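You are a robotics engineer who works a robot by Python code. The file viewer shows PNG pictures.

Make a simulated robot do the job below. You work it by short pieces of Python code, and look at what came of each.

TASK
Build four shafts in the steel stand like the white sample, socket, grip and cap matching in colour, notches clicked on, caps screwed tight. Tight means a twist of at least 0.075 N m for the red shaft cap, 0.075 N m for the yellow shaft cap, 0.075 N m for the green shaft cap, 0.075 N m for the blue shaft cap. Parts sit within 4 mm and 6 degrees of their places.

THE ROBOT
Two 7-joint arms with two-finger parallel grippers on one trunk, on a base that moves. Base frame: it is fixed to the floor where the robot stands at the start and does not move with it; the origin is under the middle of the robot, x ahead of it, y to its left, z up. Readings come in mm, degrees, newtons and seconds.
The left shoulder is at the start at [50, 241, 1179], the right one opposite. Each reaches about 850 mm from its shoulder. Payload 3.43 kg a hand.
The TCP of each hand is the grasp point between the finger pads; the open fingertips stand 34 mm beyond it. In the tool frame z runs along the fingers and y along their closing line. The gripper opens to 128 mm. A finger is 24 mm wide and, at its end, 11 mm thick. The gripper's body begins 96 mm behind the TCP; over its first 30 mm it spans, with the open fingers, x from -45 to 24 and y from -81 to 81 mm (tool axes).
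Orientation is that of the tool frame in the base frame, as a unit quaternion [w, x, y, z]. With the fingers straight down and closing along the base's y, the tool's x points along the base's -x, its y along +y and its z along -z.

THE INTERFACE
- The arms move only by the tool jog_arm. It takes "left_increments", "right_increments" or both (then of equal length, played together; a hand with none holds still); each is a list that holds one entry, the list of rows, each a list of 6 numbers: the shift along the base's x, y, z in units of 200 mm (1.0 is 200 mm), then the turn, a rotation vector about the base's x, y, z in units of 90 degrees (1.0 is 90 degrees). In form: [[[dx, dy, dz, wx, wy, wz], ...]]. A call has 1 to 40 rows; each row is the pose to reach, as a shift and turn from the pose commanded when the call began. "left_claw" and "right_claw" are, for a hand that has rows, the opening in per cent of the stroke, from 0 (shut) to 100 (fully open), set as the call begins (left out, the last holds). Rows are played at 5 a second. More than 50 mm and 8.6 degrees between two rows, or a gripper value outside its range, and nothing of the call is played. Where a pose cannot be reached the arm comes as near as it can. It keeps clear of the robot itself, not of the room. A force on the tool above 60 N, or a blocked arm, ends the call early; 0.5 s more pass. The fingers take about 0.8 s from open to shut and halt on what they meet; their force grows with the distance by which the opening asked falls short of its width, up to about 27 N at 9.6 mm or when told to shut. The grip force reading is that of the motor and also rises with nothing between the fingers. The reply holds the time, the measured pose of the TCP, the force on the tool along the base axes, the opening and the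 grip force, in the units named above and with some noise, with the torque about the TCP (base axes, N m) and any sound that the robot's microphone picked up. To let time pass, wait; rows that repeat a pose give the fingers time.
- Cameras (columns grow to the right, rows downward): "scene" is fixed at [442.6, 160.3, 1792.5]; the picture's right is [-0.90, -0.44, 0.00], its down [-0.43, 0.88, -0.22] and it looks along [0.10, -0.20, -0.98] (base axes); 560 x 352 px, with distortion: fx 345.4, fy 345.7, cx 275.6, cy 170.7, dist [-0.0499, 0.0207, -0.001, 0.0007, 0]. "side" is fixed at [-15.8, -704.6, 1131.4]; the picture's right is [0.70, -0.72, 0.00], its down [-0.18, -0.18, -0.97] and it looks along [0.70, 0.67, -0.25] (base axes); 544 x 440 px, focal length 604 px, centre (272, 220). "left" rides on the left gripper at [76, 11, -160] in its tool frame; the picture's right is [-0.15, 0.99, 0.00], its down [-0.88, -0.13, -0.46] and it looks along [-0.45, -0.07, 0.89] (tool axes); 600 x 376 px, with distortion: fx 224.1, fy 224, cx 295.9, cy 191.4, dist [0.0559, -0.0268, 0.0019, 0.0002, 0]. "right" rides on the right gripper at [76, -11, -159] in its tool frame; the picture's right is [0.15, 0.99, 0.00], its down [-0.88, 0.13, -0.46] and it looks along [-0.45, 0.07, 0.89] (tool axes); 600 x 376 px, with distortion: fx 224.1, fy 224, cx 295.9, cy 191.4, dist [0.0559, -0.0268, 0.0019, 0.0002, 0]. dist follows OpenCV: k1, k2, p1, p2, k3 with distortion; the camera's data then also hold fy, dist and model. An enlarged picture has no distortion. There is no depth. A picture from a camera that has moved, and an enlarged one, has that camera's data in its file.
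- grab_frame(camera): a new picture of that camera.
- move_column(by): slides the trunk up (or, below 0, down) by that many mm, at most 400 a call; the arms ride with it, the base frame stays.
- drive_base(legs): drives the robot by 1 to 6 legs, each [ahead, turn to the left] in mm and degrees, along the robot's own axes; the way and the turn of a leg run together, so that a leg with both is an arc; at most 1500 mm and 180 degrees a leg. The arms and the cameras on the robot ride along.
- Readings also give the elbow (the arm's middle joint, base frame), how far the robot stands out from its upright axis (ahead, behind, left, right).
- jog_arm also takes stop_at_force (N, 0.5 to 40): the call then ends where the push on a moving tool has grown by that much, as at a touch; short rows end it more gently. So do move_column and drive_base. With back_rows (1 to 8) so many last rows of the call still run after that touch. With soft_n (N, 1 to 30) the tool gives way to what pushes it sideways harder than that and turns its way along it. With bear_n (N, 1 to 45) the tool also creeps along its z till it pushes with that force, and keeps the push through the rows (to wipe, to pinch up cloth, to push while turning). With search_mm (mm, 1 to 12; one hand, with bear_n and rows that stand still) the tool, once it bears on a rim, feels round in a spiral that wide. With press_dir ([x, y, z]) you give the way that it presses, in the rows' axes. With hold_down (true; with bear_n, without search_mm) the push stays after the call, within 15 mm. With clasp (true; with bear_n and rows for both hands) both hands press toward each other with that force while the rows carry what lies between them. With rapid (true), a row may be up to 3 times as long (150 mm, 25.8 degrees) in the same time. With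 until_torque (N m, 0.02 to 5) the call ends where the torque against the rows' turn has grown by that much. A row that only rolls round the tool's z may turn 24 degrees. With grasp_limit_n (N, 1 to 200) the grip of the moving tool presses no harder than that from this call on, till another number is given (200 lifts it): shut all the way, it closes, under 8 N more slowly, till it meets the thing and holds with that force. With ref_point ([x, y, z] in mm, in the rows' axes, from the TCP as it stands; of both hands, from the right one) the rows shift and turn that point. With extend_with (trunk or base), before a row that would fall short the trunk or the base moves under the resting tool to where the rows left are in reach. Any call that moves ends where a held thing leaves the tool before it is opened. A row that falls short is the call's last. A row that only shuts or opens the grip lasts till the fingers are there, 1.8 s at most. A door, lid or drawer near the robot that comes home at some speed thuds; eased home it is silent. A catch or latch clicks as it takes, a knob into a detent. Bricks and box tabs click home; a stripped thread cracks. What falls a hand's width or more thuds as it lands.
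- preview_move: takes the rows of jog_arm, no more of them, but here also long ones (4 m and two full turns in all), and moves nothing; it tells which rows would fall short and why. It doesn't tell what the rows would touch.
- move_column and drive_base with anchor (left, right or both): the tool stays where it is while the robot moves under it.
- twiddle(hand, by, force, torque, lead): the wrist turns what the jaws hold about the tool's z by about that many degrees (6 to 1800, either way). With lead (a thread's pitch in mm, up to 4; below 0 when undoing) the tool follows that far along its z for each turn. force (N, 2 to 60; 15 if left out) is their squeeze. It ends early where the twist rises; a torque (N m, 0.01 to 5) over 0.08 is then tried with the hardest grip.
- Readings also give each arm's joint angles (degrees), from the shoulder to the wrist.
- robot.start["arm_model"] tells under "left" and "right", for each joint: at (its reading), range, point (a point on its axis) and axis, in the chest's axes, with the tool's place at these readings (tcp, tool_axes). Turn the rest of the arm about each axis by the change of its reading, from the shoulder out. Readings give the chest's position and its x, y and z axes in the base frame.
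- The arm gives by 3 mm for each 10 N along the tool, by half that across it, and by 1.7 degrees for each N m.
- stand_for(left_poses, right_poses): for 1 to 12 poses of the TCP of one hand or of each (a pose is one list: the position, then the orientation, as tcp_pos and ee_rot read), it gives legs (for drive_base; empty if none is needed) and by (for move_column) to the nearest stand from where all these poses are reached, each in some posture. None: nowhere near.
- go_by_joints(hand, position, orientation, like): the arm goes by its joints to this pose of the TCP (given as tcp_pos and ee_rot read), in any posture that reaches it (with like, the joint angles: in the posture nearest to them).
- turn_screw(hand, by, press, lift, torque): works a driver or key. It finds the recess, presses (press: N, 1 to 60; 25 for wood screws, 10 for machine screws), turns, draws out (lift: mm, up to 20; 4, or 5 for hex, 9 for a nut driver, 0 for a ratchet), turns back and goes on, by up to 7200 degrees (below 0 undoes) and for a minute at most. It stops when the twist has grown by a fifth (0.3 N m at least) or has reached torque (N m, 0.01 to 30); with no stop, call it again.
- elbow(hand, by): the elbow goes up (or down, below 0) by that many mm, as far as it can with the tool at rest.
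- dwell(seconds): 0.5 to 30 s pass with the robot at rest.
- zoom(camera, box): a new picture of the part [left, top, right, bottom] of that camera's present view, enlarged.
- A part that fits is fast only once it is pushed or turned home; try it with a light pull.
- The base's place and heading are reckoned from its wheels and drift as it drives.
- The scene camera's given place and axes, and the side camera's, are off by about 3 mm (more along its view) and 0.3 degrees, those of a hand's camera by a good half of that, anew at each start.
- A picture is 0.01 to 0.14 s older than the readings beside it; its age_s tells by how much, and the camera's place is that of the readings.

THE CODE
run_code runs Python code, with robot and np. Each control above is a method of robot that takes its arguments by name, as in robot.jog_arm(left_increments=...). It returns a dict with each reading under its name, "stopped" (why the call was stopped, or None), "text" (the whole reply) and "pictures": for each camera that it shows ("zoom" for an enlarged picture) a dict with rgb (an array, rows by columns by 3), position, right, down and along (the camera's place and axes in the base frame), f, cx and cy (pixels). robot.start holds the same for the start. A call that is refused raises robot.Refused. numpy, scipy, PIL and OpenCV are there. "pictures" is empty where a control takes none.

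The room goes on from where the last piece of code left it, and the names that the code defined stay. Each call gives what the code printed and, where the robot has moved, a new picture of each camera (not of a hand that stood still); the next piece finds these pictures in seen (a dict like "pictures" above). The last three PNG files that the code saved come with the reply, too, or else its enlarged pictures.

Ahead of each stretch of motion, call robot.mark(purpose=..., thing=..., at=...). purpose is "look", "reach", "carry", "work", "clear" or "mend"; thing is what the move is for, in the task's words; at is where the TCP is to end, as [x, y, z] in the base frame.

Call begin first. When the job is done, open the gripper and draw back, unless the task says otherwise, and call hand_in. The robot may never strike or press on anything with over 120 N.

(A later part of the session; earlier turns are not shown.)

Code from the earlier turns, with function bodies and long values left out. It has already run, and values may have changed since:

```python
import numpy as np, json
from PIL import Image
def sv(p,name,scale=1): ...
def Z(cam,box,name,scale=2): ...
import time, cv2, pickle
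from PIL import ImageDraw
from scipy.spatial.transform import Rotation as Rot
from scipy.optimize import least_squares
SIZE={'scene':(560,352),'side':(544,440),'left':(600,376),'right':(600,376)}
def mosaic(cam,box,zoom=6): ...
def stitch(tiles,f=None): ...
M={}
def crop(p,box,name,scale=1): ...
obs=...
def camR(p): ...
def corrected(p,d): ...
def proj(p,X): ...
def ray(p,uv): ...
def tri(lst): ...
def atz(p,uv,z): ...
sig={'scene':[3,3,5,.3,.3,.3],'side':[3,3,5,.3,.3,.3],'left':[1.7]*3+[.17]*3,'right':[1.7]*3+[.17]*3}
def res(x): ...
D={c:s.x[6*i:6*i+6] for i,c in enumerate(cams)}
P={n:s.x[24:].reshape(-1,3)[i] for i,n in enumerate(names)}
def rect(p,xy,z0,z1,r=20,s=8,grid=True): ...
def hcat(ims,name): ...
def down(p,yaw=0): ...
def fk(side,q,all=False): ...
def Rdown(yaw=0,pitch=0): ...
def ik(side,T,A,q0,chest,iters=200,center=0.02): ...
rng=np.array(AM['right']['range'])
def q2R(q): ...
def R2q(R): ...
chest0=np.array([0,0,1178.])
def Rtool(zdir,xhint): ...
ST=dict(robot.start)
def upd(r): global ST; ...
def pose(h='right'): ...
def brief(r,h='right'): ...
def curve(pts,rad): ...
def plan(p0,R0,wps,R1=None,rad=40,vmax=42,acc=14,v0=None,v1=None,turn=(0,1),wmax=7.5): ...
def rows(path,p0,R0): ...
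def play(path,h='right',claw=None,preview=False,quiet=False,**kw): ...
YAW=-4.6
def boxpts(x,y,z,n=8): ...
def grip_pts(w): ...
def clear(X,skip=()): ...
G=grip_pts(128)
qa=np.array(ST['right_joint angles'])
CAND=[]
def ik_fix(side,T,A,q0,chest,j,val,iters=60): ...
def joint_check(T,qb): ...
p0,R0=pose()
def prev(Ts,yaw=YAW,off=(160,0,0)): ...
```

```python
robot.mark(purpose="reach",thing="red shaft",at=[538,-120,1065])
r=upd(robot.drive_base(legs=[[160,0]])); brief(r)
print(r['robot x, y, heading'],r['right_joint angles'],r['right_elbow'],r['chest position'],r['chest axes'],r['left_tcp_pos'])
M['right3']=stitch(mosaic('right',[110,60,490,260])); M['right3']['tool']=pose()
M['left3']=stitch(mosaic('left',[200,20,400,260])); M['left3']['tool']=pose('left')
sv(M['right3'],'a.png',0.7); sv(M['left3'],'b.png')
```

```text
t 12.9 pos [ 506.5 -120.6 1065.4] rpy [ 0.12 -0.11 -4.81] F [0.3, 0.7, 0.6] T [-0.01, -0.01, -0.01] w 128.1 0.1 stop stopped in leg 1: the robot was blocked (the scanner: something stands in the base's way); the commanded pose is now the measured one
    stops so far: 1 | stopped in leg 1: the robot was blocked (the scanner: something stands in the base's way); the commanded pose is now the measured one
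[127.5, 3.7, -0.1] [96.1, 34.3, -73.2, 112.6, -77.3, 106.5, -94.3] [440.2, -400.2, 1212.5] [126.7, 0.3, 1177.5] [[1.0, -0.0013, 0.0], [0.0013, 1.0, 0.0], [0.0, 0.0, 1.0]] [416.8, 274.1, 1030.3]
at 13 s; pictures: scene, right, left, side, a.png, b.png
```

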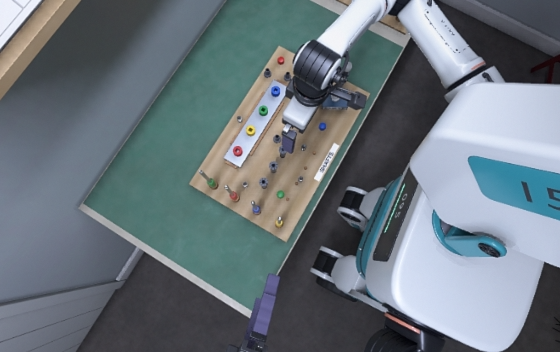

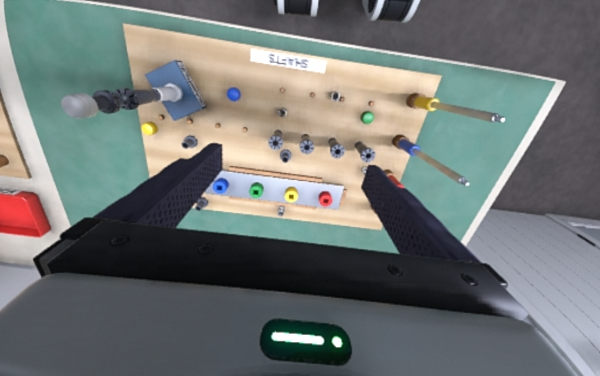

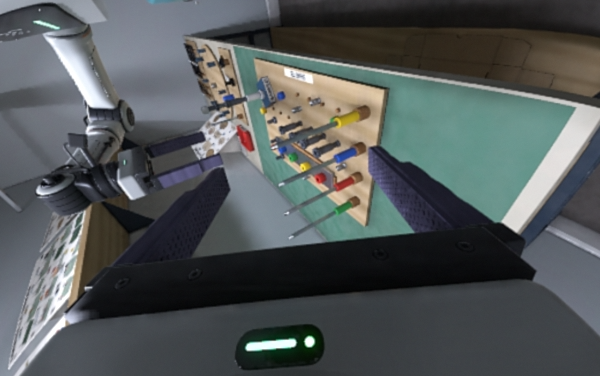

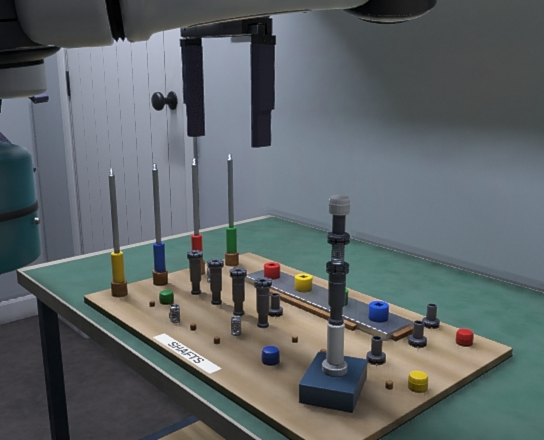

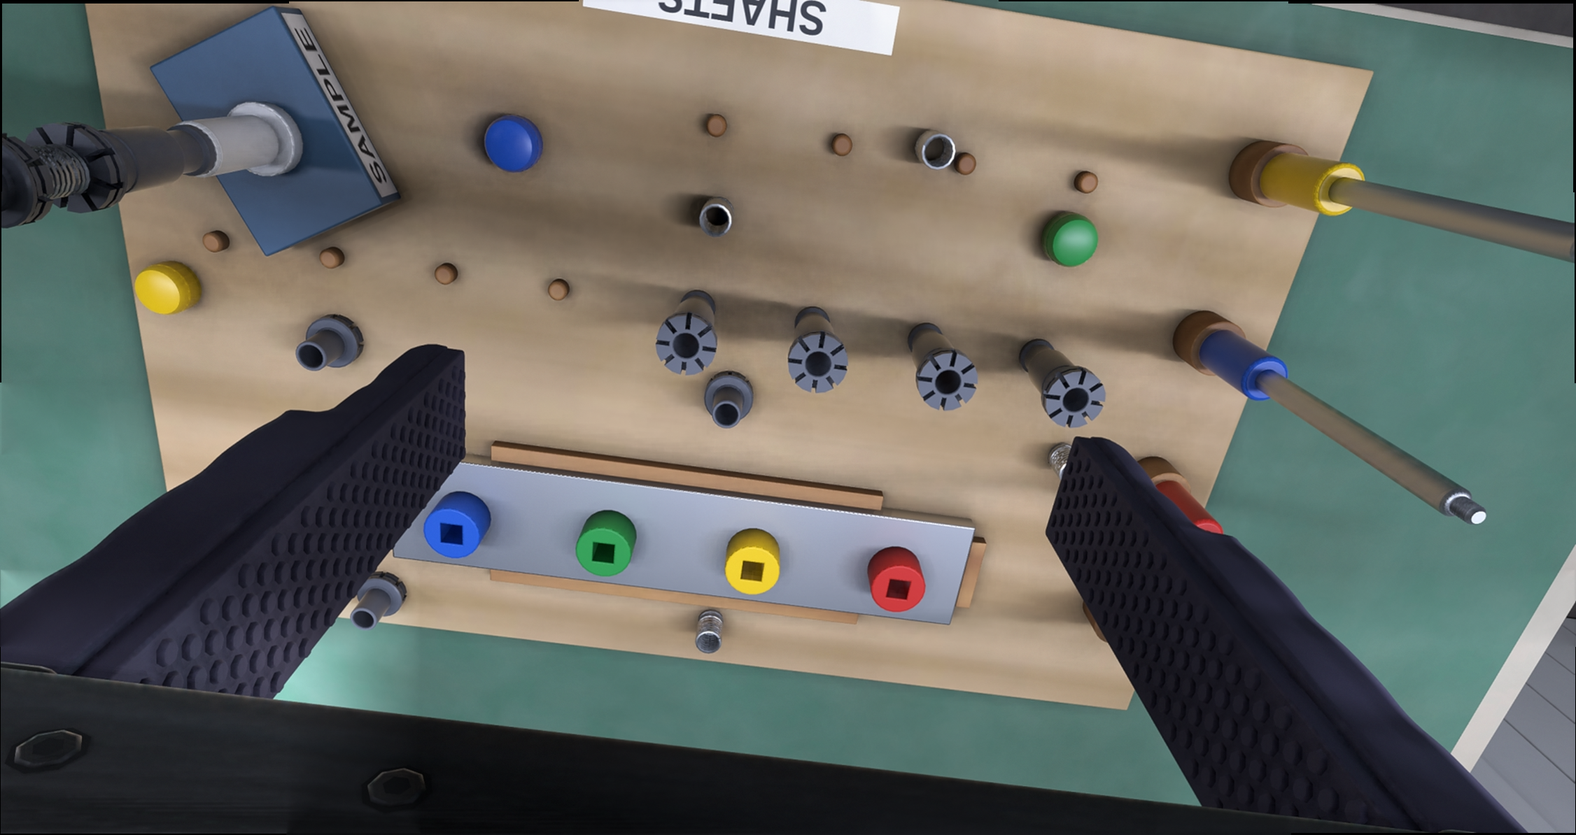

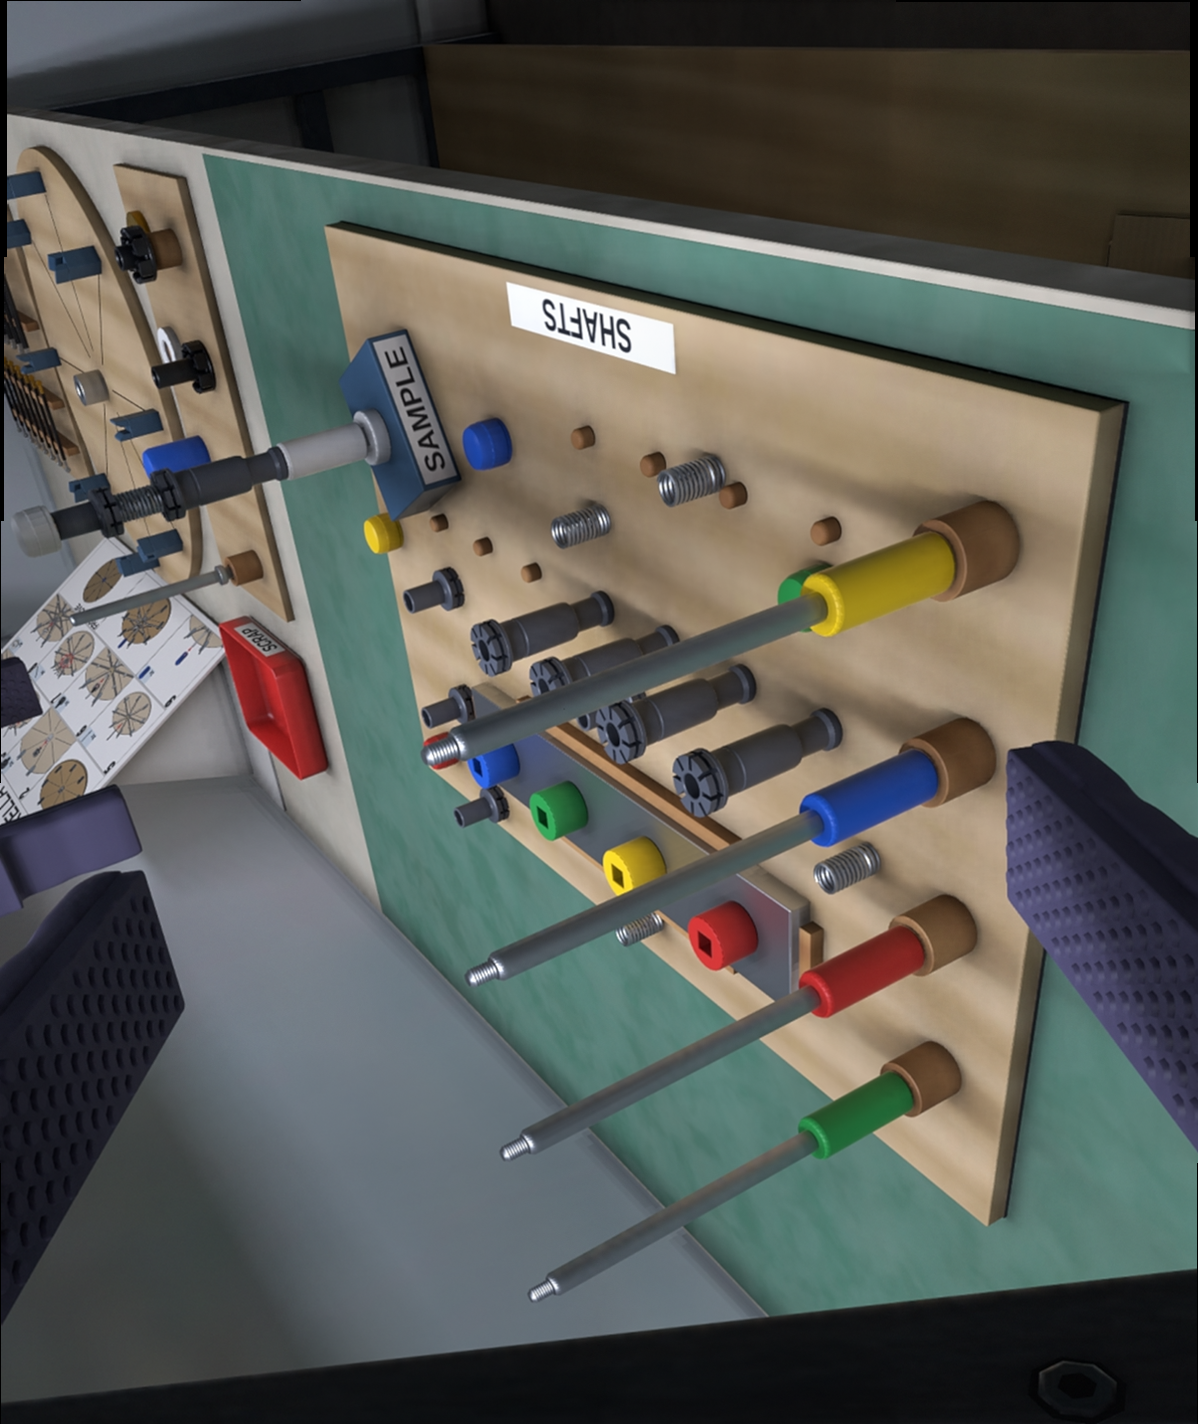

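```python
p0,R0=pose()
for n,zs in [('t_r',(1040,915,965)),('t_g',(1040,915,965)),('Sleft',(900,812)),('Sfar',(900,812)),('Na',(900,818)),('cap_r',(900,810)),('so_r',(1085,925)),('so_b',(1085,925))]:
    print(n,prev([[P[n][0],P[n][1],z] for z in zs],off=(0,0,0)))
zf=stitch(mosaic('side',[170,80,290,155])); zf['tool']=pose(); M['side_f1']=zf
zl=stitch(mosaic('left',[130,120,240,200])); zl['tool']=pose('left'); zl['rtool']=pose(); M['left_f1']=zl
sv(zf,'a.png',1.5); sv(zl,'b.png',1.5)
```

```text
t_r every row is in reach
t_g right hand would fall short: row 1 (row 1: the arm would meet the robot's body; short by 6.0 mm and 0.0 degrees; another posture of the arm reaches the last pose; with extend_with the robot looks for a place from which the rows are in reach)
Sleft every row is in reach
Sfar every row is in reach
Na every row is in reach
cap_r every row is in reach
so_r every row is in reach
so_b every row is in reach
at 13 s; pictures: scene, side, a.png, b.png
```

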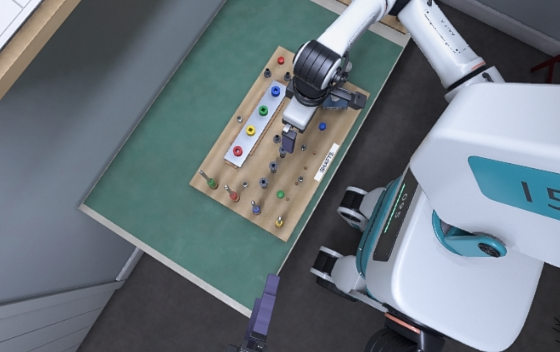

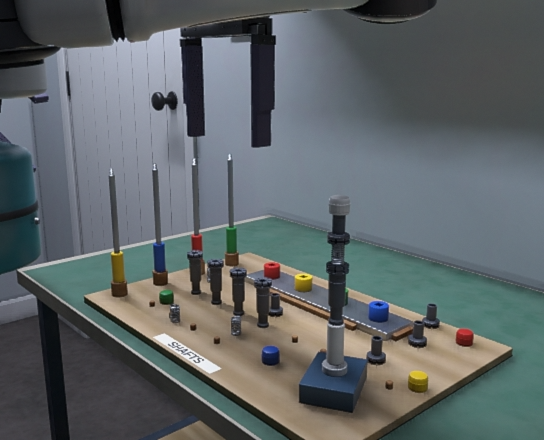

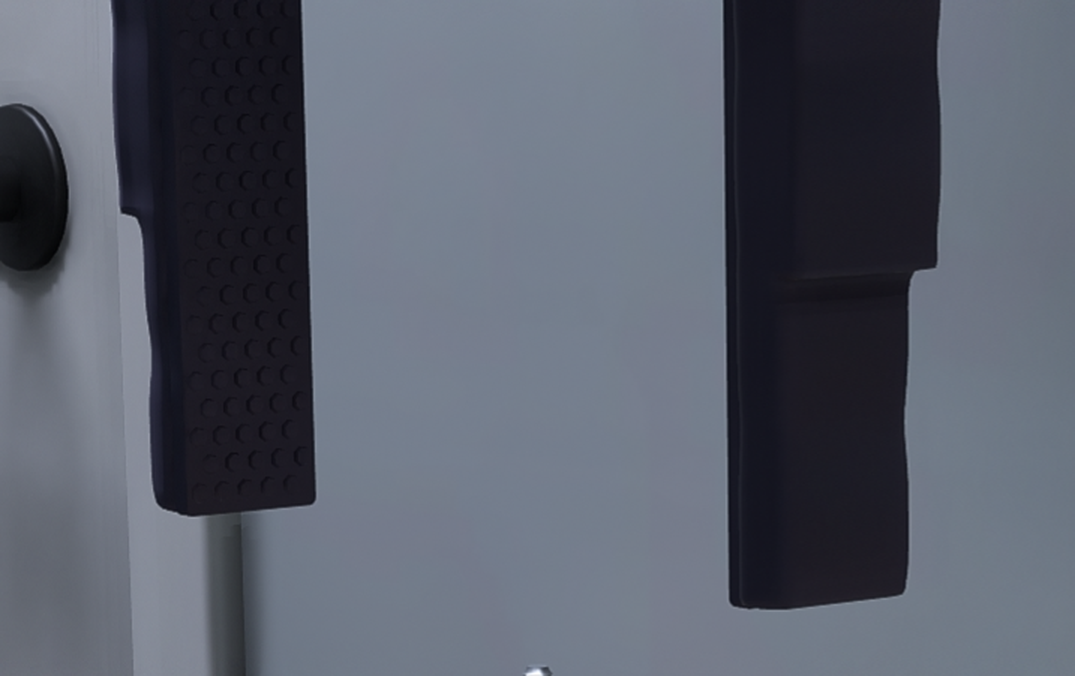

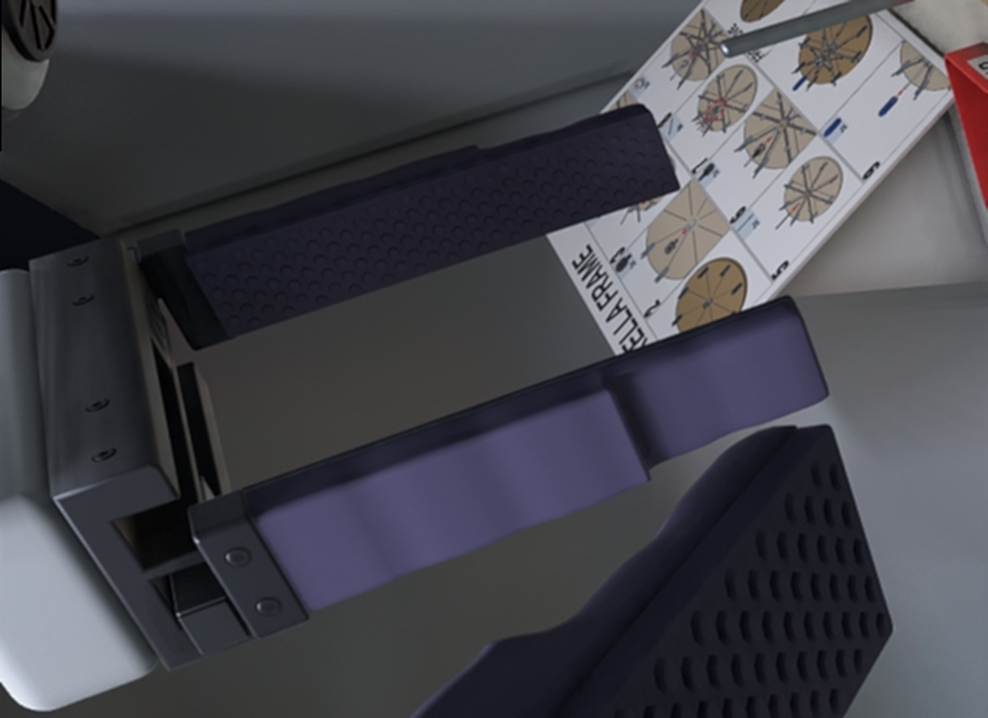

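```python
def sc(d,s): return {k:((v[0]+.5)/s-.5,(v[1]+.5)/s-.5) for k,v in d.items()}
obs['right3']=sc(dict(B_nl=(1374,72),B_fl=(1128,709),L_fl=(891,55),L_nl=(900,6),L_fr=(582,6),so_b=(451,533),so_g=(603,552),so_y=(751,571),so_r=(898,589),R4=(686,344),R3=(818,363),R2=(947,381),R1=(1075,398),
 Nc=(311,354),Nd=(726,413),Na=(363,616),t_b=(1478,517),Snear=(936,150),Smid=(715,217),Sfar=(708,641),st_nl=(974,528),st_fl=(950,624),st_fr=(393,555)),0.7)
obs['left3']=dict(B_nr=(325,227),B_nl=(1103,412),B_fl=(989,1226),L_nr=(507,282),L_fr=(511,325),L_nl=(674,323),L_fl=(676,374),so_g=(543,818),so_y=(618,874),so_r=(705,944),R4=(484,648),R2=(613,733),R1=(692,784),
 Nc=(409,602),Nb=(427,717),Na=(459,816),t_y=(426,756),t_b=(472,978),t_r=(505,1154),t_g=(533,1295),st_nl=(792,910),Snear=(666,489),Smid=(559,533),Sleft=(822,877),Sfar=(622,936))
obs['left2']=sc(dict(B_nr=(115,35),L_nr=(357,171),L_fr=(361,219),L_nl=(570,282),L_fl=(571,335),so_b=(306,707),so_g=(392,786),so_r=(601,986),R4=(328,618),R3=(406,685),R2=(493,761),R1=(594,852),Nc=(220,499),Nb=(239,632),Na=(280,755),t_y=(301,952),t_b=(340,1164)),1.4)
from scipy.ndimage import map_coordinates, gaussian_filter
def prep(p):
    if '_g' not in p: p['_g']=cv2.GaussianBlur(np.sqrt(p['rgb'].astype(np.float32)+4)*16,(0,0),0.8)
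    return p['_g']
def profile(p,uv,nr,k,step=.25):
    g=prep(p); s=np.arange(-k,k+1e-6,step); q=uv[:,None,:]+s[None,:,None]*nr[:,None,:]
    I=cv2.remap(g,q[...,0].astype(np.float32),q[...,1].astype(np.float32),cv2.INTER_CUBIC,borderMode=cv2.BORDER_REPLICATE)
    return s,np.gradient(I,step,axis=1)
def score(dI,sign):
    if sign==0: return np.linalg.norm(dI,axis=-1)/np.sqrt(3)
    return np.maximum(sign*dI.mean(-1),0)
def fit_loop(p,uv,nr,sign=0,k=6,grow=1.5,cap=12):
    """2D shift (and outward growth) of a closed outline uv with outward normals nr; sign +1: brighter outside"""
    K=k+grow+3; s,dI=profile(p,uv,nr,K); S=score(dI,sign); Sc=np.minimum(S,cap)+0.1*S
    g=np.arange(-k,k+.01,.5); gg=np.arange(-grow,grow+.01,.5)
    best=(-1,)
    DX,DY=np.meshgrid(g,g); base=DX.ravel()[:,None]*nr[:,0]+DY.ravel()[:,None]*nr[:,1]
    for e in gg:
        idx=np.clip(np.round((base+e-s[0])/.25).astype(int),0,len(s)-1); v=Sc[np.arange(len(uv))[None],idx].mean(1); i=v.argmax()
        if v[i]>best[0]: best=(v[i],DX.ravel()[i],DY.ravel()[i],e)
    x=np.array(best[1:]); A=np.c_[nr,np.ones(len(nr))]
    for it in range(4):
        c=A@x; w=np.exp(-.5*((s[None]-c[:,None])/1.2)**2)*S**2; m=(w*s).sum(1)/(w.sum(1)+1e-9); wt=np.minimum(np.sqrt(w.max(1)),cap)/cap/(1+((m-c)/.6)**2)
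        x=x+np.linalg.lstsq(np.r_[A*wt[:,None],[[0,0,.3]]],np.r_[(m-c)*wt,0],rcond=None)[0]
    return x[:2],x[2],best[0]
def circ(X,r,n=48,R=None,a0=0,a1=360):
    a=np.radians(np.linspace(a0,a1,n,endpoint=False)); L=np.c_[np.cos(a),np.sin(a),0*a]*r; T=np.c_[-np.sin(a),np.cos(a),0*a]
    if R is not None: L=L@R.T;T=T@R.T
    return np.array(X)+L,T
def square(X,h,yaw,n=10):
    t=np.linspace(-.75,.75,n)*h; Ls=[];Ts=[]
    for k in range(4):
        R=Rot.from_euler('z',yaw+90*k,degrees=True).as_matrix(); Ls.append(np.c_[np.full(n,h),t,0*t]@R.T); Ts.append(np.tile(R[:,1],(n,1)))
    return np.array(X)+np.vstack(Ls),np.vstack(Ts)
def outline(p,X,L,T):
    uv=proj(p,L); t=proj(p,L+.01*T)-uv; t/=np.linalg.norm(t,axis=1)[:,None]; nr=np.c_[t[:,1],-t[:,0]]
    c=proj(p,X); nr*=np.sign(((uv-c)*nr).sum(1).mean()); return c,uv,nr
def feat(p,X,kind,k=4,uv0=None,R=None):
    L,T,sign={'R':(*circ(X,5.1,R=R),1),'N':(*circ(X,5.1,R=R),1),'t':(*circ(X,2.1,R=R),-1),'s':(*square(X,5.3,YAW),1)}[kind]
    c,uv,nr=outline(p,X,L,T); off=np.zeros(2) if uv0 is None else np.array(uv0)-c
    d,e,q=fit_loop(p,uv+off,nr,sign,k); return c+off+d,e/(p['f']/np.dot(X-p['position'],p['along'])),q
obs2={}
for v in obs:
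    obs2[v]=dict(obs[v]); out=[]
    for n,uv in obs[v].items():
        if n[0] in 'RNt' or n[:2]=='so':
            if n[0]=='t' and v in('side','left2','left3'): continue
            c,e,q=feat(M[v],P[n],n[0],k=2,uv0=uv); obs2[v][n]=tuple(c); out.append(f"{n} {(c-uv).round(1)} {e:.2f}")
    print(v,'; '.join(out))
```

```text
scene so_b [-0.5 -1.5] 0.12; so_g [ 0.4 -0.1] 0.10; so_y [-0.9 -0.3] 0.10; so_r [-0.   0.1] 0.42; R4 [-0.3 -0.6] 0.13; R3 [-0.4 -0.8] 0.14; R2 [ 0.3 -0.1] 0.15; R1 [-0.3 -0.2] 0.20; t_g [-0.5 -0.8] -0.21; t_r [-0.2 -1. ] -0.14; t_b [ 0.2 -0.2] -0.07; Na [0.1 0.6] 0.16; Nb [-0.6 -1.1] 0.11; Nc [ 0.  -0.8] 0.11; Nd [0.2 0.7] 0.10
side so_r [-0.8 -0.2] -0.09; so_y [-0.2 -1. ] -0.09; so_b [-1.  -0.8] -0.10; R1 [-0.2 -0.4] -0.18; R2 [-0.5 -0.1] -0.18; R3 [-0.4  0.8] -0.17; R4 [-1.2 -0. ] -0.17; Nd [-0.1 -1. ] -0.18; Nc [-0.5  1. ] -0.16; Nb [0.3 0.3] -0.16; Na [-0.2  0.2] -0.16
left so_r [-1.1 -0.1] 0.01; so_y [-0.9  0.6] -0.01; R1 [-1.2  0.2] 0.03; R2 [-0.4  1.4] 0.02; t_y [ 0.8 -0.1] -0.08; t_b [-0.2  0.6] -0.10; Nc [-0.9  1.1] 0.02
right Nc [-0.8  2.6] -0.17
right3 so_b [0.1 1.4] 0.04; so_g [0.  1.2] 0.03; so_y [1.5 0.3] 0.05; so_r [0.2 0.6] 0.11; R4 [-0.5  2.2] 0.16; R3 [-0.   1.3] 0.19; R2 [1.2 1.6] 0.12; R1 [0.7 2.6] 0.14; Nc [-0.9  3.1] 0.09; Nd [0.4 2.3] 0.16; Na [-0.   4.3] -0.27; t_b [0.8 0.8] -0.07
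left3 so_g [-0.9 -0.9] -0.16; so_y [-0.9  1.6] -0.13; so_r [-0.7 -0.2] -0.14; R4 [-0.4  2. ] -0.26; R2 [-0.4  1.2] -0.15; R1 [-0.6  1.6] -0.14; Nc [-1.3  0. ] -0.10; Nb [-1.7  0.7] -0.09; Na [-1.2  1.4] -0.24
left2 so_b [ 0.1 -0.2] -0.13; so_g [0.1 1. ] -0.16; so_r [ 0.7 -1.1] -0.19; R4 [-1.2  1.7] -0.30; R3 [-0.9  2.2] -0.30; R2 [-0.1  2.1] -0.27; R1 [-1.2 -1.6] -0.24; Nc [-1.3  0.6] -0.11; Nb [-1.1 -0. ] -0.16; Na [-1.3  0. ] -0.20
at 13 s; pictures: none, as the robot has not moved
```

```python
def tile(p,c,half=45,s=4,curves=(),marks=(),gain=1.0,label=None):
    Mx=np.array([[1/s,0,c[0]-half],[0,1/s,c[1]-half]])
    a=cv2.warpAffine(p['rgb'],Mx,(2*half*s,2*half*s),flags=cv2.INTER_CUBIC|cv2.WARP_INVERSE_MAP)
    if gain!=1: a=(255*(a/255.)**(1/gain)).astype(np.uint8)
    im=Image.fromarray(a); d=ImageDraw.Draw(im)
    for cv in curves:
        for u in (np.array(cv)-c+half)*s: d.ellipse([u[0]-.8,u[1]-.8,u[0]+.8,u[1]+.8],fill=(255,60,255))
    for m in marks:
        u=(np.array(m)-c+half)*s; d.line([u[0]-4,u[1],u[0]+4,u[1]],fill=(0,255,0)); d.line([u[0],u[1]-4,u[0],u[1]+4],fill=(0,255,0))
    if label: d.text((3,3),label,fill=(255,255,0))
    return im
def grid(ims,name,n=4):
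    w=max(i.width for i in ims);h=max(i.height for i in ims);o=Image.new('RGB',(min(n,len(ims))*w,-(-len(ims)//n)*h))
    for k,i in enumerate(ims): o.paste(i,(k%n*w,k//n*h))
    o.save(name)
ims=[]
for v,n in[('right3','R2'),('right3','Nc'),('right3','Na'),('right3','so_y'),('left3','R1'),('left2','R1'),('scene','so_r'),('side','R3')]:
    p=M[v];X=P[n];c=np.array(obs2[v][n]);o=c-proj(p,X)
    cs=[proj(p,square(X,5.3,YAW)[0])+o,proj(p,circ(X,13.2)[0])+o] if n[0]=='s' else [proj(p,circ(X,5.1)[0])+o,proj(p,circ(X,12.3 if n[0]=='R' else 6.5)[0])+o]
    ims.append(tile(p,c,50,3,cs,[obs[v][n]],1.5,v+n))
grid(ims,'a.png')
```

```text
at 13 s; pictures: a.png
```

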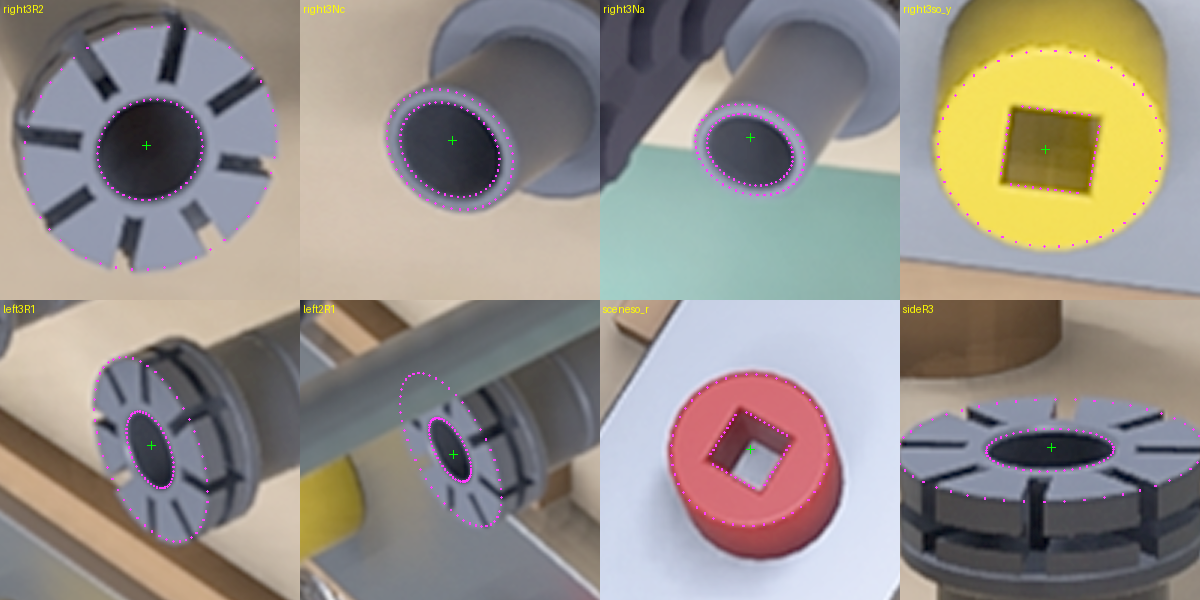

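```python
pT,RT=M['right3']['tool']
FC={'f-n':(12,-64,34),'f-f':(-12,-64,34),'f+n':(12,64,34),'f+f':(-12,64,34)}
ims=[]
for v in('right3','side_f1','left_f1'):
    p=corrected(M[v],D[v.rstrip('0123456789').split('_')[0]])
    for n,X in FC.items():
        c=proj(p,pT+RT@np.array(X)); c0=np.round(c)
        ims.append(tile(p,c0,30,5,[],[c],2.0,f"{v} {n} {c0}"))
grid(ims,'a.png')
```

```text
at 13 s; pictures: a.png
```

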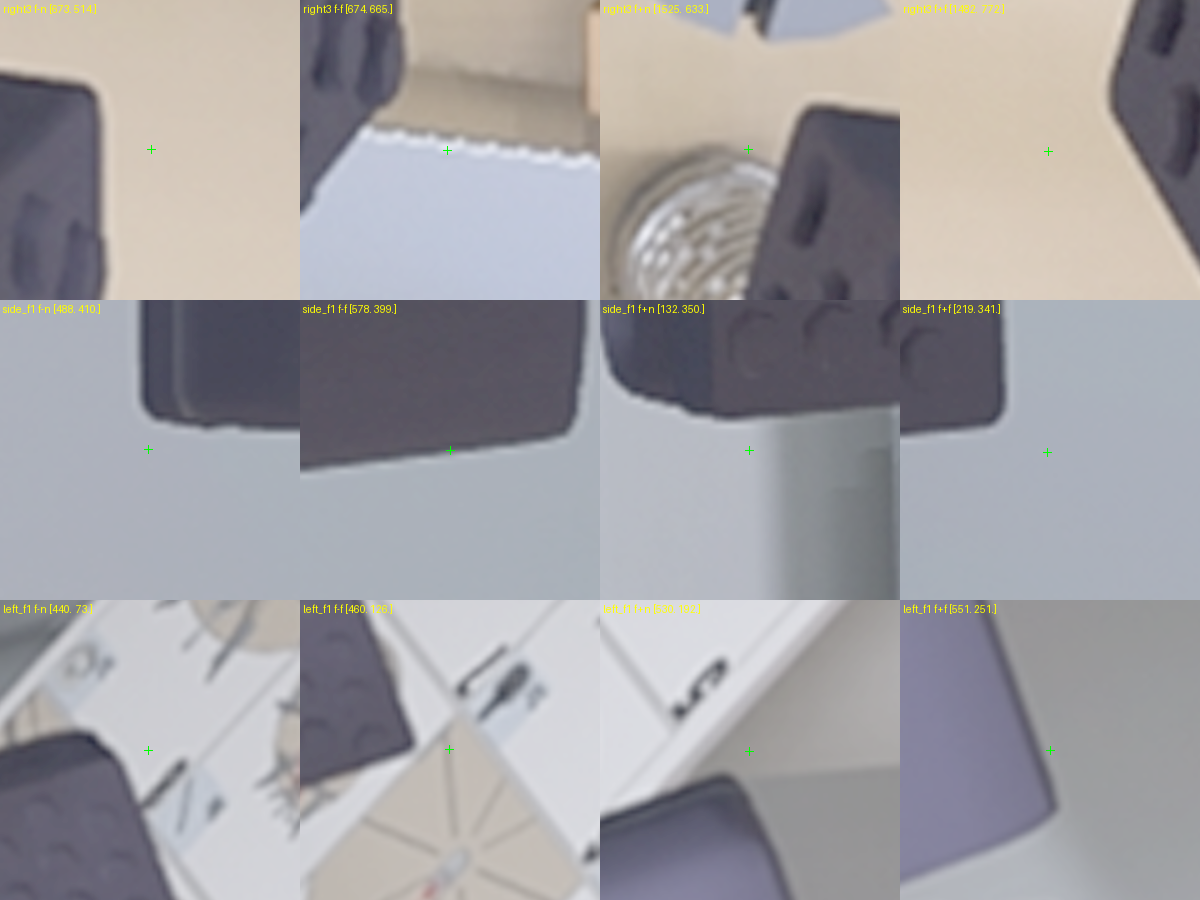

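```python
pl=corrected(M['left_f1'],D['left']); cfn=np.round(proj(pl,pT+RT@np.array(FC['f+n'])))
FO={'right3':{'f-n':(662.8,501.0),'f-f':(664.0,652.6),'f+n':(1536.0,623.4),'f+f':(1493.4,762.4)},
    'side_f1':{'f-n':(486.2,404.4),'f+n':(124.4,343.6),'f+f':(209.8,335.6)},
    'left_f1':{'f-n':(433.6,75.4),'f-f':(453.2,125.4),'f+n':tuple(cfn+[-4,4])}}
# automatic features in the two views not read by hand
for v,ns in(('scene2',['so_b','so_g','so_y','so_r','R1','R2','R3','R4','t_y','t_b','t_r','t_g','Na','Nb','Nc','Nd']),('right2',['R1','R2','R3','R4','Nd','t_y'])):
    p=corrected(M[v],D[v[:-1]]); obs2[v]={}; out=[]
    for n in ns:
        c,e,q=feat(p,P[n],n[0],k=6); obs2[v][n]=tuple(c); out.append(f"{n} {(c-proj(p,P[n])).round(1)} {e:.2f}")
    print(v,'; '.join(out))
VIEWS=['scene','scene2','side','left','left2','left3','right','right2','right3']
names=sorted({n for v in VIEWS for n in obs2[v] if sum(n in obs2[k] for k in VIEWS)>=2})
def base_of(v): return v.split('_')[0].rstrip('0123456789')
def moved(p,t,rv,c):
    R=Rot.from_rotvec(np.radians(rv)).as_matrix(); q=dict(p); q['position']=R@(p['position']-c)+c+t
    for k in('right','down','along'): q[k]=R@p[k]
    return q
HV=['left','left2','left3','right','right2','right3']
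def unpack(x):
    d={c:x[6*i:6*i+6] for i,c in enumerate(['scene','side','left','right'])}
    return d,x[24:27],x[27:30],dict(zip(HV,x[30:66].reshape(6,6))),x[66:].reshape(-1,3)
def view(v,d,od,nz):
    q=corrected(M[v],d[base_of(v)]); k='left3' if v=='left_f1' else v
    if k in nz: q=moved(q,nz[k][:3],nz[k][3:],M[k]['tool'][0])
    if v not in('left3','right3','left_f1'): q=moved(q,np.array([od[0],od[1],0]),[0,0,od[2]],np.array([127,0,0]))
    return q
def res2(x,rep=False):
    d,od,fg,nz,X=unpack(x); r=[]
    for c in d: r+=list(d[c]/np.array(sig[c]))
    r+=list(od/[4,4,.4])+list((fg-[12,0,34])/[.5,1,.3])
    for v in nz: r+=list(nz[v]/np.array([.3]*3+[.07]*3))
    for v in VIEWS:
        q=view(v,d,od,nz); ns=[n for n in obs2[v] if n in names]
        e=proj(q,X[[names.index(n) for n in ns]])-np.array([obs2[v][n] for n in ns])
        sg=np.array([.5 if (n[0] in 'RNt' or n[:2]=='so') and not(n[0]=='t' and v in('side','left2','left3')) else (2 if n[0]=='S' else 1.2) for n in ns])
        r+=list((e/sg[:,None]).ravel())
        if rep: print(v,'rms',np.sqrt((e**2).mean()).round(2),[(n,ee.round(1).tolist()) for n,ee in zip(ns,e) if np.abs(ee).max()>1.6])
    Rn=Rot.from_rotvec(np.radians(nz['right3'][3:])).as_matrix()
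    for v in FO:
        q=view(v,d,od,nz)
        for n,uv in FO[v].items():
            sx,sy=np.sign(FC[n][:2]); e=proj(q,pT+nz['right3'][:3]+Rn@RT@np.array([sx*fg[0],sy*(64+fg[1]),fg[2]]))-uv; r+=list(e/1.0)
            if rep: print(v,n,e.round(1))
    for pre in('B_','t_','so_','R','N','st_','L_'):
        zb=np.array([X[names.index(n),2] for n in names if n.startswith(pre)]); r+=list((zb-zb.mean())/0.1)
    return np.array(r)
x0=np.r_[D['scene'],D['side'],D['left'],D['right'],0,0,0,12,0,34,np.zeros(36),np.array([P[n] for n in names]).ravel()]
s2=least_squares(res2,x0,loss='soft_l1',max_nfev=40)
res2(s2.x,True); d2,od,fg,nz,X=unpack(s2.x)
for c in d2: print(c,d2[c].round(2))
print('odo',od.round(2),'finger',fg.round(2)); print({k:v.round(2).tolist() for k,v in nz.items()})
for i,n in enumerate(names): print(n,X[i].round(2),(X[i]-P[n]).round(1))
```

```text
scene2 so_b [-0.5 -0.8] 0.13; so_g [ 0.4 -0.1] 0.11; so_y [-0.7 -0.7] 0.12; so_r [0.1 0. ] 0.48; R1 [-0.2 -0.7] 0.21; R2 [-0.4 -0.5] 0.15; R3 [-0.1 -0.6] 0.15; R4 [-0.2 -0.1] 0.15; t_y [0.1 1. ] -0.08; t_b [0.1 0.1] -0.06; t_r [-0.2 -1.1] -0.15; t_g [-0.6 -0.7] -0.20; Na [-0.1 -1.4] 0.15; Nb [-0.6 -1.4] 0.11; Nc [-0.4 -1. ] 0.11; Nd [-0.5 -0.7] 0.11
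right2 R1 [4.1 4.4] -0.15; R2 [3.7 4.7] -0.17; R3 [2.6 4.3] -0.11; R4 [2.6 4.6] -0.13; Nd [2.  5.5] -0.16; t_y [4.8 7.2] -0.36
scene rms 0.58 []
scene2 rms 0.19 []
side rms 0.51 []
left rms 0.82 [('Snear', [-2.8, -0.3]), ('Smid', [-1.2, 2.0]), ('st_nl', [-2.1, -0.9])]
left2 rms 0.48 []
left3 rms 0.75 [('B_nl', [-2.1, 0.5]), ('t_b', [-1.8, 0.6]), ('Snear', [0.5, -1.8]), ('Sfar', [1.1, -1.7])]
right rms 0.54 []
right2 rms 0.65 []
right3 rms 0.9 [('B_fl', [-1.9, 0.8]), ('Snear', [2.4, 0.9]), ('Smid', [0.3, 2.7]), ('st_nl', [2.8, 0.6]), ('st_fr', [-0.3, 2.1])]
right3 f-n [0.  0.6]
right3 f-f [-0.2 -0.2]
right3 f+n [0.3 0.1]
right3 f+f [-0.   0.2]
side_f1 f-n [-0.6 -0.1]
side_f1 f+n [0.4 0.1]
side_f1 f+f [-0.  -0.2]
left_f1 f-n [ 0.1 -1.4]
left_f1 f-f [0.5 0.5]
left_f1 f+n [ 0.1 -1.1]
scene [ 1.42 -0.74  0.78  0.05 -0.    0.22]
side [ 2.82 -0.3  -1.25 -0.08 -0.   -0.01]
left [-0.86  0.68  2.1   0.04 -0.02 -0.13]
right [ 0.8   2.58  3.47 -0.13 -0.29  0.08]
odo [ 0.17  1.3  -0.1 ] finger [11.74  0.76 34.03]
{'left': [0.14, 0.11, -0.09, -0.06, -0.05, 0.03], 'left2': [0.11, 0.07, 0.59, -0.02, -0.01, -0.0], 'left3': [-0.27, -0.1, -0.15, 0.13, 0.03, -0.06], 'right': [0.06, 0.02, 0.03, 0.04, -0.02, 0.0], 'right2': [-1.17, -0.17, -0.21, -0.16, -0.01, 0.01], 'right3': [0.27, 0.09, 0.09, 0.0, 0.02, -0.04]}
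B_fl [760.57 103.92 771.22] [ 2.8  0.5 -2.3]
B_fr [ 716.38 -433.68  771.24] [ 2.3 -0.3 -2.3]
B_nl [422.73 131.54 771.21] [ 2.6  1.  -2.3]
B_nr [ 378.86 -405.59  771.21] [ 1.7  0.7 -2.3]
L_fl [428.5  -74.27 772.16] [ 2.1  0.6 -1.9]
L_fr [ 417.86 -203.68  772.18] [ 1.9  0.6 -1.9]
L_nl [410.57 -72.69 772.13] [ 1.9  0.7 -1.8]
L_nr [ 400.09 -202.12  772.15] [ 1.9  0.8 -1.9]
Na [ 703.89 -322.13  802.81] [ 1.7 -0.4 -1.8]
Nb [ 640.32 -338.98  802.83] [ 1.9 -0.3 -1.8]
Nc [ 564.23 -326.09  802.8 ] [ 1.9  0.1 -1.8]
Nd [ 580.94 -137.09  802.84] [ 2.2  0.2 -1.7]
R1 [552.63  10.77 839.88] [ 2.2  0.2 -1.6]
R2 [548.09 -44.01 839.88] [ 2.2  0.3 -1.7]
R3 [543.6  -98.74 839.86] [ 2.   0.2 -1.8]
R4 [ 539.11 -153.57  839.85] [ 1.9  0.4 -1.7]
Sfar [ 712.33 -142.36  795.02] [ 1.   0.6 -0.2]
Sleft [602.45  32.82 796.86] [1.1 0.5 1.2]
Smid [ 495.36 -145.21  795.6 ] [ 1.7  0.3 -1.8]
Snear [462.79 -53.34 795.52] [ 1.9 -0.1 -1.5]
so_b [ 649.92 -270.43  805.06] [ 1.9  0.  -1.6]
so_g [ 656.03 -195.79  805.06] [ 1.5  0.2 -1.6]
so_r [668.26 -46.36 805.09] [ 2.  -0.1 -1.7]
so_y [ 662.13 -121.07  805.07] [ 2.2  0.  -1.6]
st_fl [700.28 -11.5  783.61] [ 2.4  0.1 -2. ]
st_fr [ 676.25 -309.94  783.61] [ 1.6 -0.3 -1.9]
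st_nl [641.92  -6.61 783.59] [ 2.  -0.2 -2. ]
st_nr [ 617.7  -304.76  783.61] [ 2.  -0.  -1.9]
t_b [538.86  87.2  974.56] [ 2.2  0.3 -1.7]
t_g [688.31  74.83 974.5 ] [ 2.4 -0.2 -1.6]
t_r [613.56  81.04 974.54] [ 2.4 -0.2 -1.7]
t_y [464.35  93.22 974.55] [ 2.3  0.5 -1.7]
at 13 s; pictures: none, as the robot has not moved
```

```python
dsh=np.array([2.0,0.2,-1.7])
for n in P: P[n]=P[n]+dsh
for i,n in enumerate(names): P[n]=X[i].copy()
ZB=771.8
Cfix={c:view(c,d2,od,nz) for c in('scene','side')}; DM={c:d2[c].copy() for c in('left','right')}
LEFT3=view('left3',d2,od,nz); RIGHT3=view('right3',d2,od,nz)
def cal(p,cam):
    if cam in Cfix:
        q=dict(p); q.update({k:Cfix[cam][k] for k in('position','right','down','along')}); return q
    return corrected(p,DM[cam])
OB={'sample':(*P['sample_top'][:2],[(772,995,13),(772,796,50)])}
for c in 'ybrg': OB['shaft_'+c]=(*P['t_'+c][:2],[(772,975,4.7),(772,843,10)]); OB['holder_'+c]=(*P['t_'+c][:2],[(772,795,13)]); OB['so_'+c]=(*P['so_'+c][:2],[(772,805,14)]); OB['cap_'+c]=(*P['cap_'+c][:2],[(772,790,11)])
for n in('R1','R2','R3','R4'): OB[n]=(*P[n][:2],[(772,840,12.5)])
for n in('Na','Nb','Nc','Nd'): OB[n]=(*P[n][:2],[(772,803,7),(772,781,12)])
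for n in('Sfar','Sleft','Smid','Snear'): OB[n]=(*P[n][:2],[(772,796,7)])
def cylpts(r,z0,z1):
    return np.vstack([circ([0,0,z],r,12)[0] for z in np.linspace(z0,z1,max(2,int((z1-z0)/6)))])
def check(path,w,held=None,skip=(),start=None):
    Gp=grip_pts(w)
    if held is not None: Gp=np.vstack([Gp,held])
    pp,Rp=start or pose(); out=[]
    for i,(p,R) in enumerate(path):
        for t in(.33,.66,1):
            out.append((*clear(pp+(p-pp)*t+Gp@R.T,skip),i))
        pp=p
    res={}
    for d,n,i in out:
        if n and (n not in res or d<res[n][0]): res[n]=(d,i)
    return sorted(res.items(),key=lambda kv:kv[1][0])[:4]
p0,R0=pose(); T=np.array([*P['t_r'][:2],913.])
path=plan(p0,R0,[[T[0],T[1],1050],T],Rdown(YAW),rad=35)
print(len(path),check(path,40),play(path,preview=True))
Image.new('RGB',(8,8)).save('a.png')
```

```text
12 [('shaft_r', (14.1, 7)), ('shaft_b', (82.2, 4)), ('sample', (174.9, 0))] every row is in reach
at 13 s; pictures: scene, side, a.png
```

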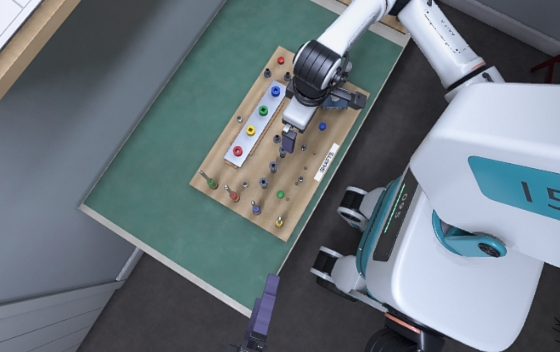

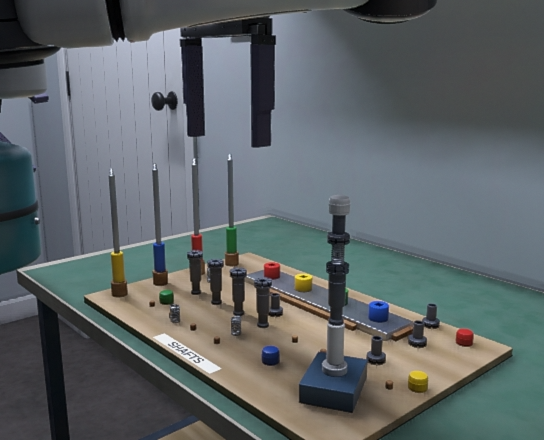

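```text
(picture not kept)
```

```python
robot.mark(purpose="reach",thing="red shaft",at=T.tolist())
r=play(path,claw=46); print(T,r['right_joint angles'],r['chest position'],r['left_tcp_pos'])
def snap(cam,X,zoom=6,tool=None):
    """sharp picture round the base point X"""
    W,H=SIZE[cam]; w=round(W/zoom); h=round(H/zoom)
    if cam in('left','right'):
        pt,Rt=pose(cam); s0=robot.start; R0_=q2R(s0[cam+'_ee_rot']); b=s0['pictures'][cam]; Rr=Rt@R0_.T
        b=dict(b,position=pt+Rr@(b['position']-np.array(s0[cam+'_tcp_pos'])),right=Rr@b['right'],down=Rr@b['down'],along=Rr@b['along'])
    else: b=robot.start['pictures'][cam]
    b=cal(b,cam); c=(np.array(X)-b['position'])@np.array([b['right'],b['down'],b['along']]).T; xy=c[:2]/c[2]
    if 'dist' in b: r2=xy@xy; xy=xy*(1+b['dist'][0]*r2+b['dist'][1]*r2*r2)
    u=b['cx']+b['f']*xy[0]; v=b['cy']+b['f']*xy[1]
    l=int(np.clip(round(u-w/2),0,W-w)); t=int(np.clip(round(v-h/2),0,H-h))
    return cal(robot.zoom(camera=cam,box=[l,t,l+w,t+h])['pictures']['zoom'],cam)
def show(ps,name,n=3,s=1,gain=1.3):
    ims=[]
    for it in ps:
        p,cs=it if isinstance(it,tuple) else (it,[])
        a=(255*(p['rgb']/255.)**(1/gain)).astype(np.uint8); im=Image.fromarray(a)
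        if s!=1: im=im.resize((int(im.width*s),int(im.height*s)),Image.LANCZOS)
        d=ImageDraw.Draw(im)
        for cv in cs:
            for u in (proj(p,np.atleast_2d(cv))+.5)*s-.5: d.ellipse([u[0]-.7,u[1]-.7,u[0]+.7,u[1]+.7],fill=(255,60,255))
        ims.append(im)
    grid(ims,name,n)
def fingers(w=None):
    pt,Rt=pose(); w=w or ST['right_gripper_width']; L=[]
    for s in(1,-1):
        y=s*(w/2+.76)
        L+=[[x,y,34] for x in np.linspace(-11.74,11.74,9)]+[[x,y,z] for x in(-11.74,11.74) for z in np.arange(-30,34,4)]
    return pt+np.array(L)@Rt.T
g=np.array([*P['t_r'][:2],843.]); a=snap('right',[*P['t_r'][:2],880],3); b=snap('side',[*P['t_r'][:2],870]); c=snap('left',[*P['t_r'][:2],870])
cs=[circ(g,4.6)[0],circ(g-[0,0,1.5],9.3)[0],fingers()]
show([(a,cs),(b,cs),(c,cs)],'a.png')
```

```text
t 15.8 pos [613.9  82.  912.9] rpy [ 0.01 -0.23 -4.93] F [-0.3, 0.3, -0.2] T [-0.01, -0.04, -0.01] w 45.7 0.1 stop None
    right joints allow a turn about the tool's z of: [280.0, -60.0] | stops so far: 1
[613.55555849  81.0381594  913.        ] [88.3, -6.1, -93.3, 62.1, -90.3, 86.3, -106.9] [126.3, -0.4, 1178.4] [416.8, 274.2, 1030.3]
at 16 s; pictures: scene, right, side, a.png
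```

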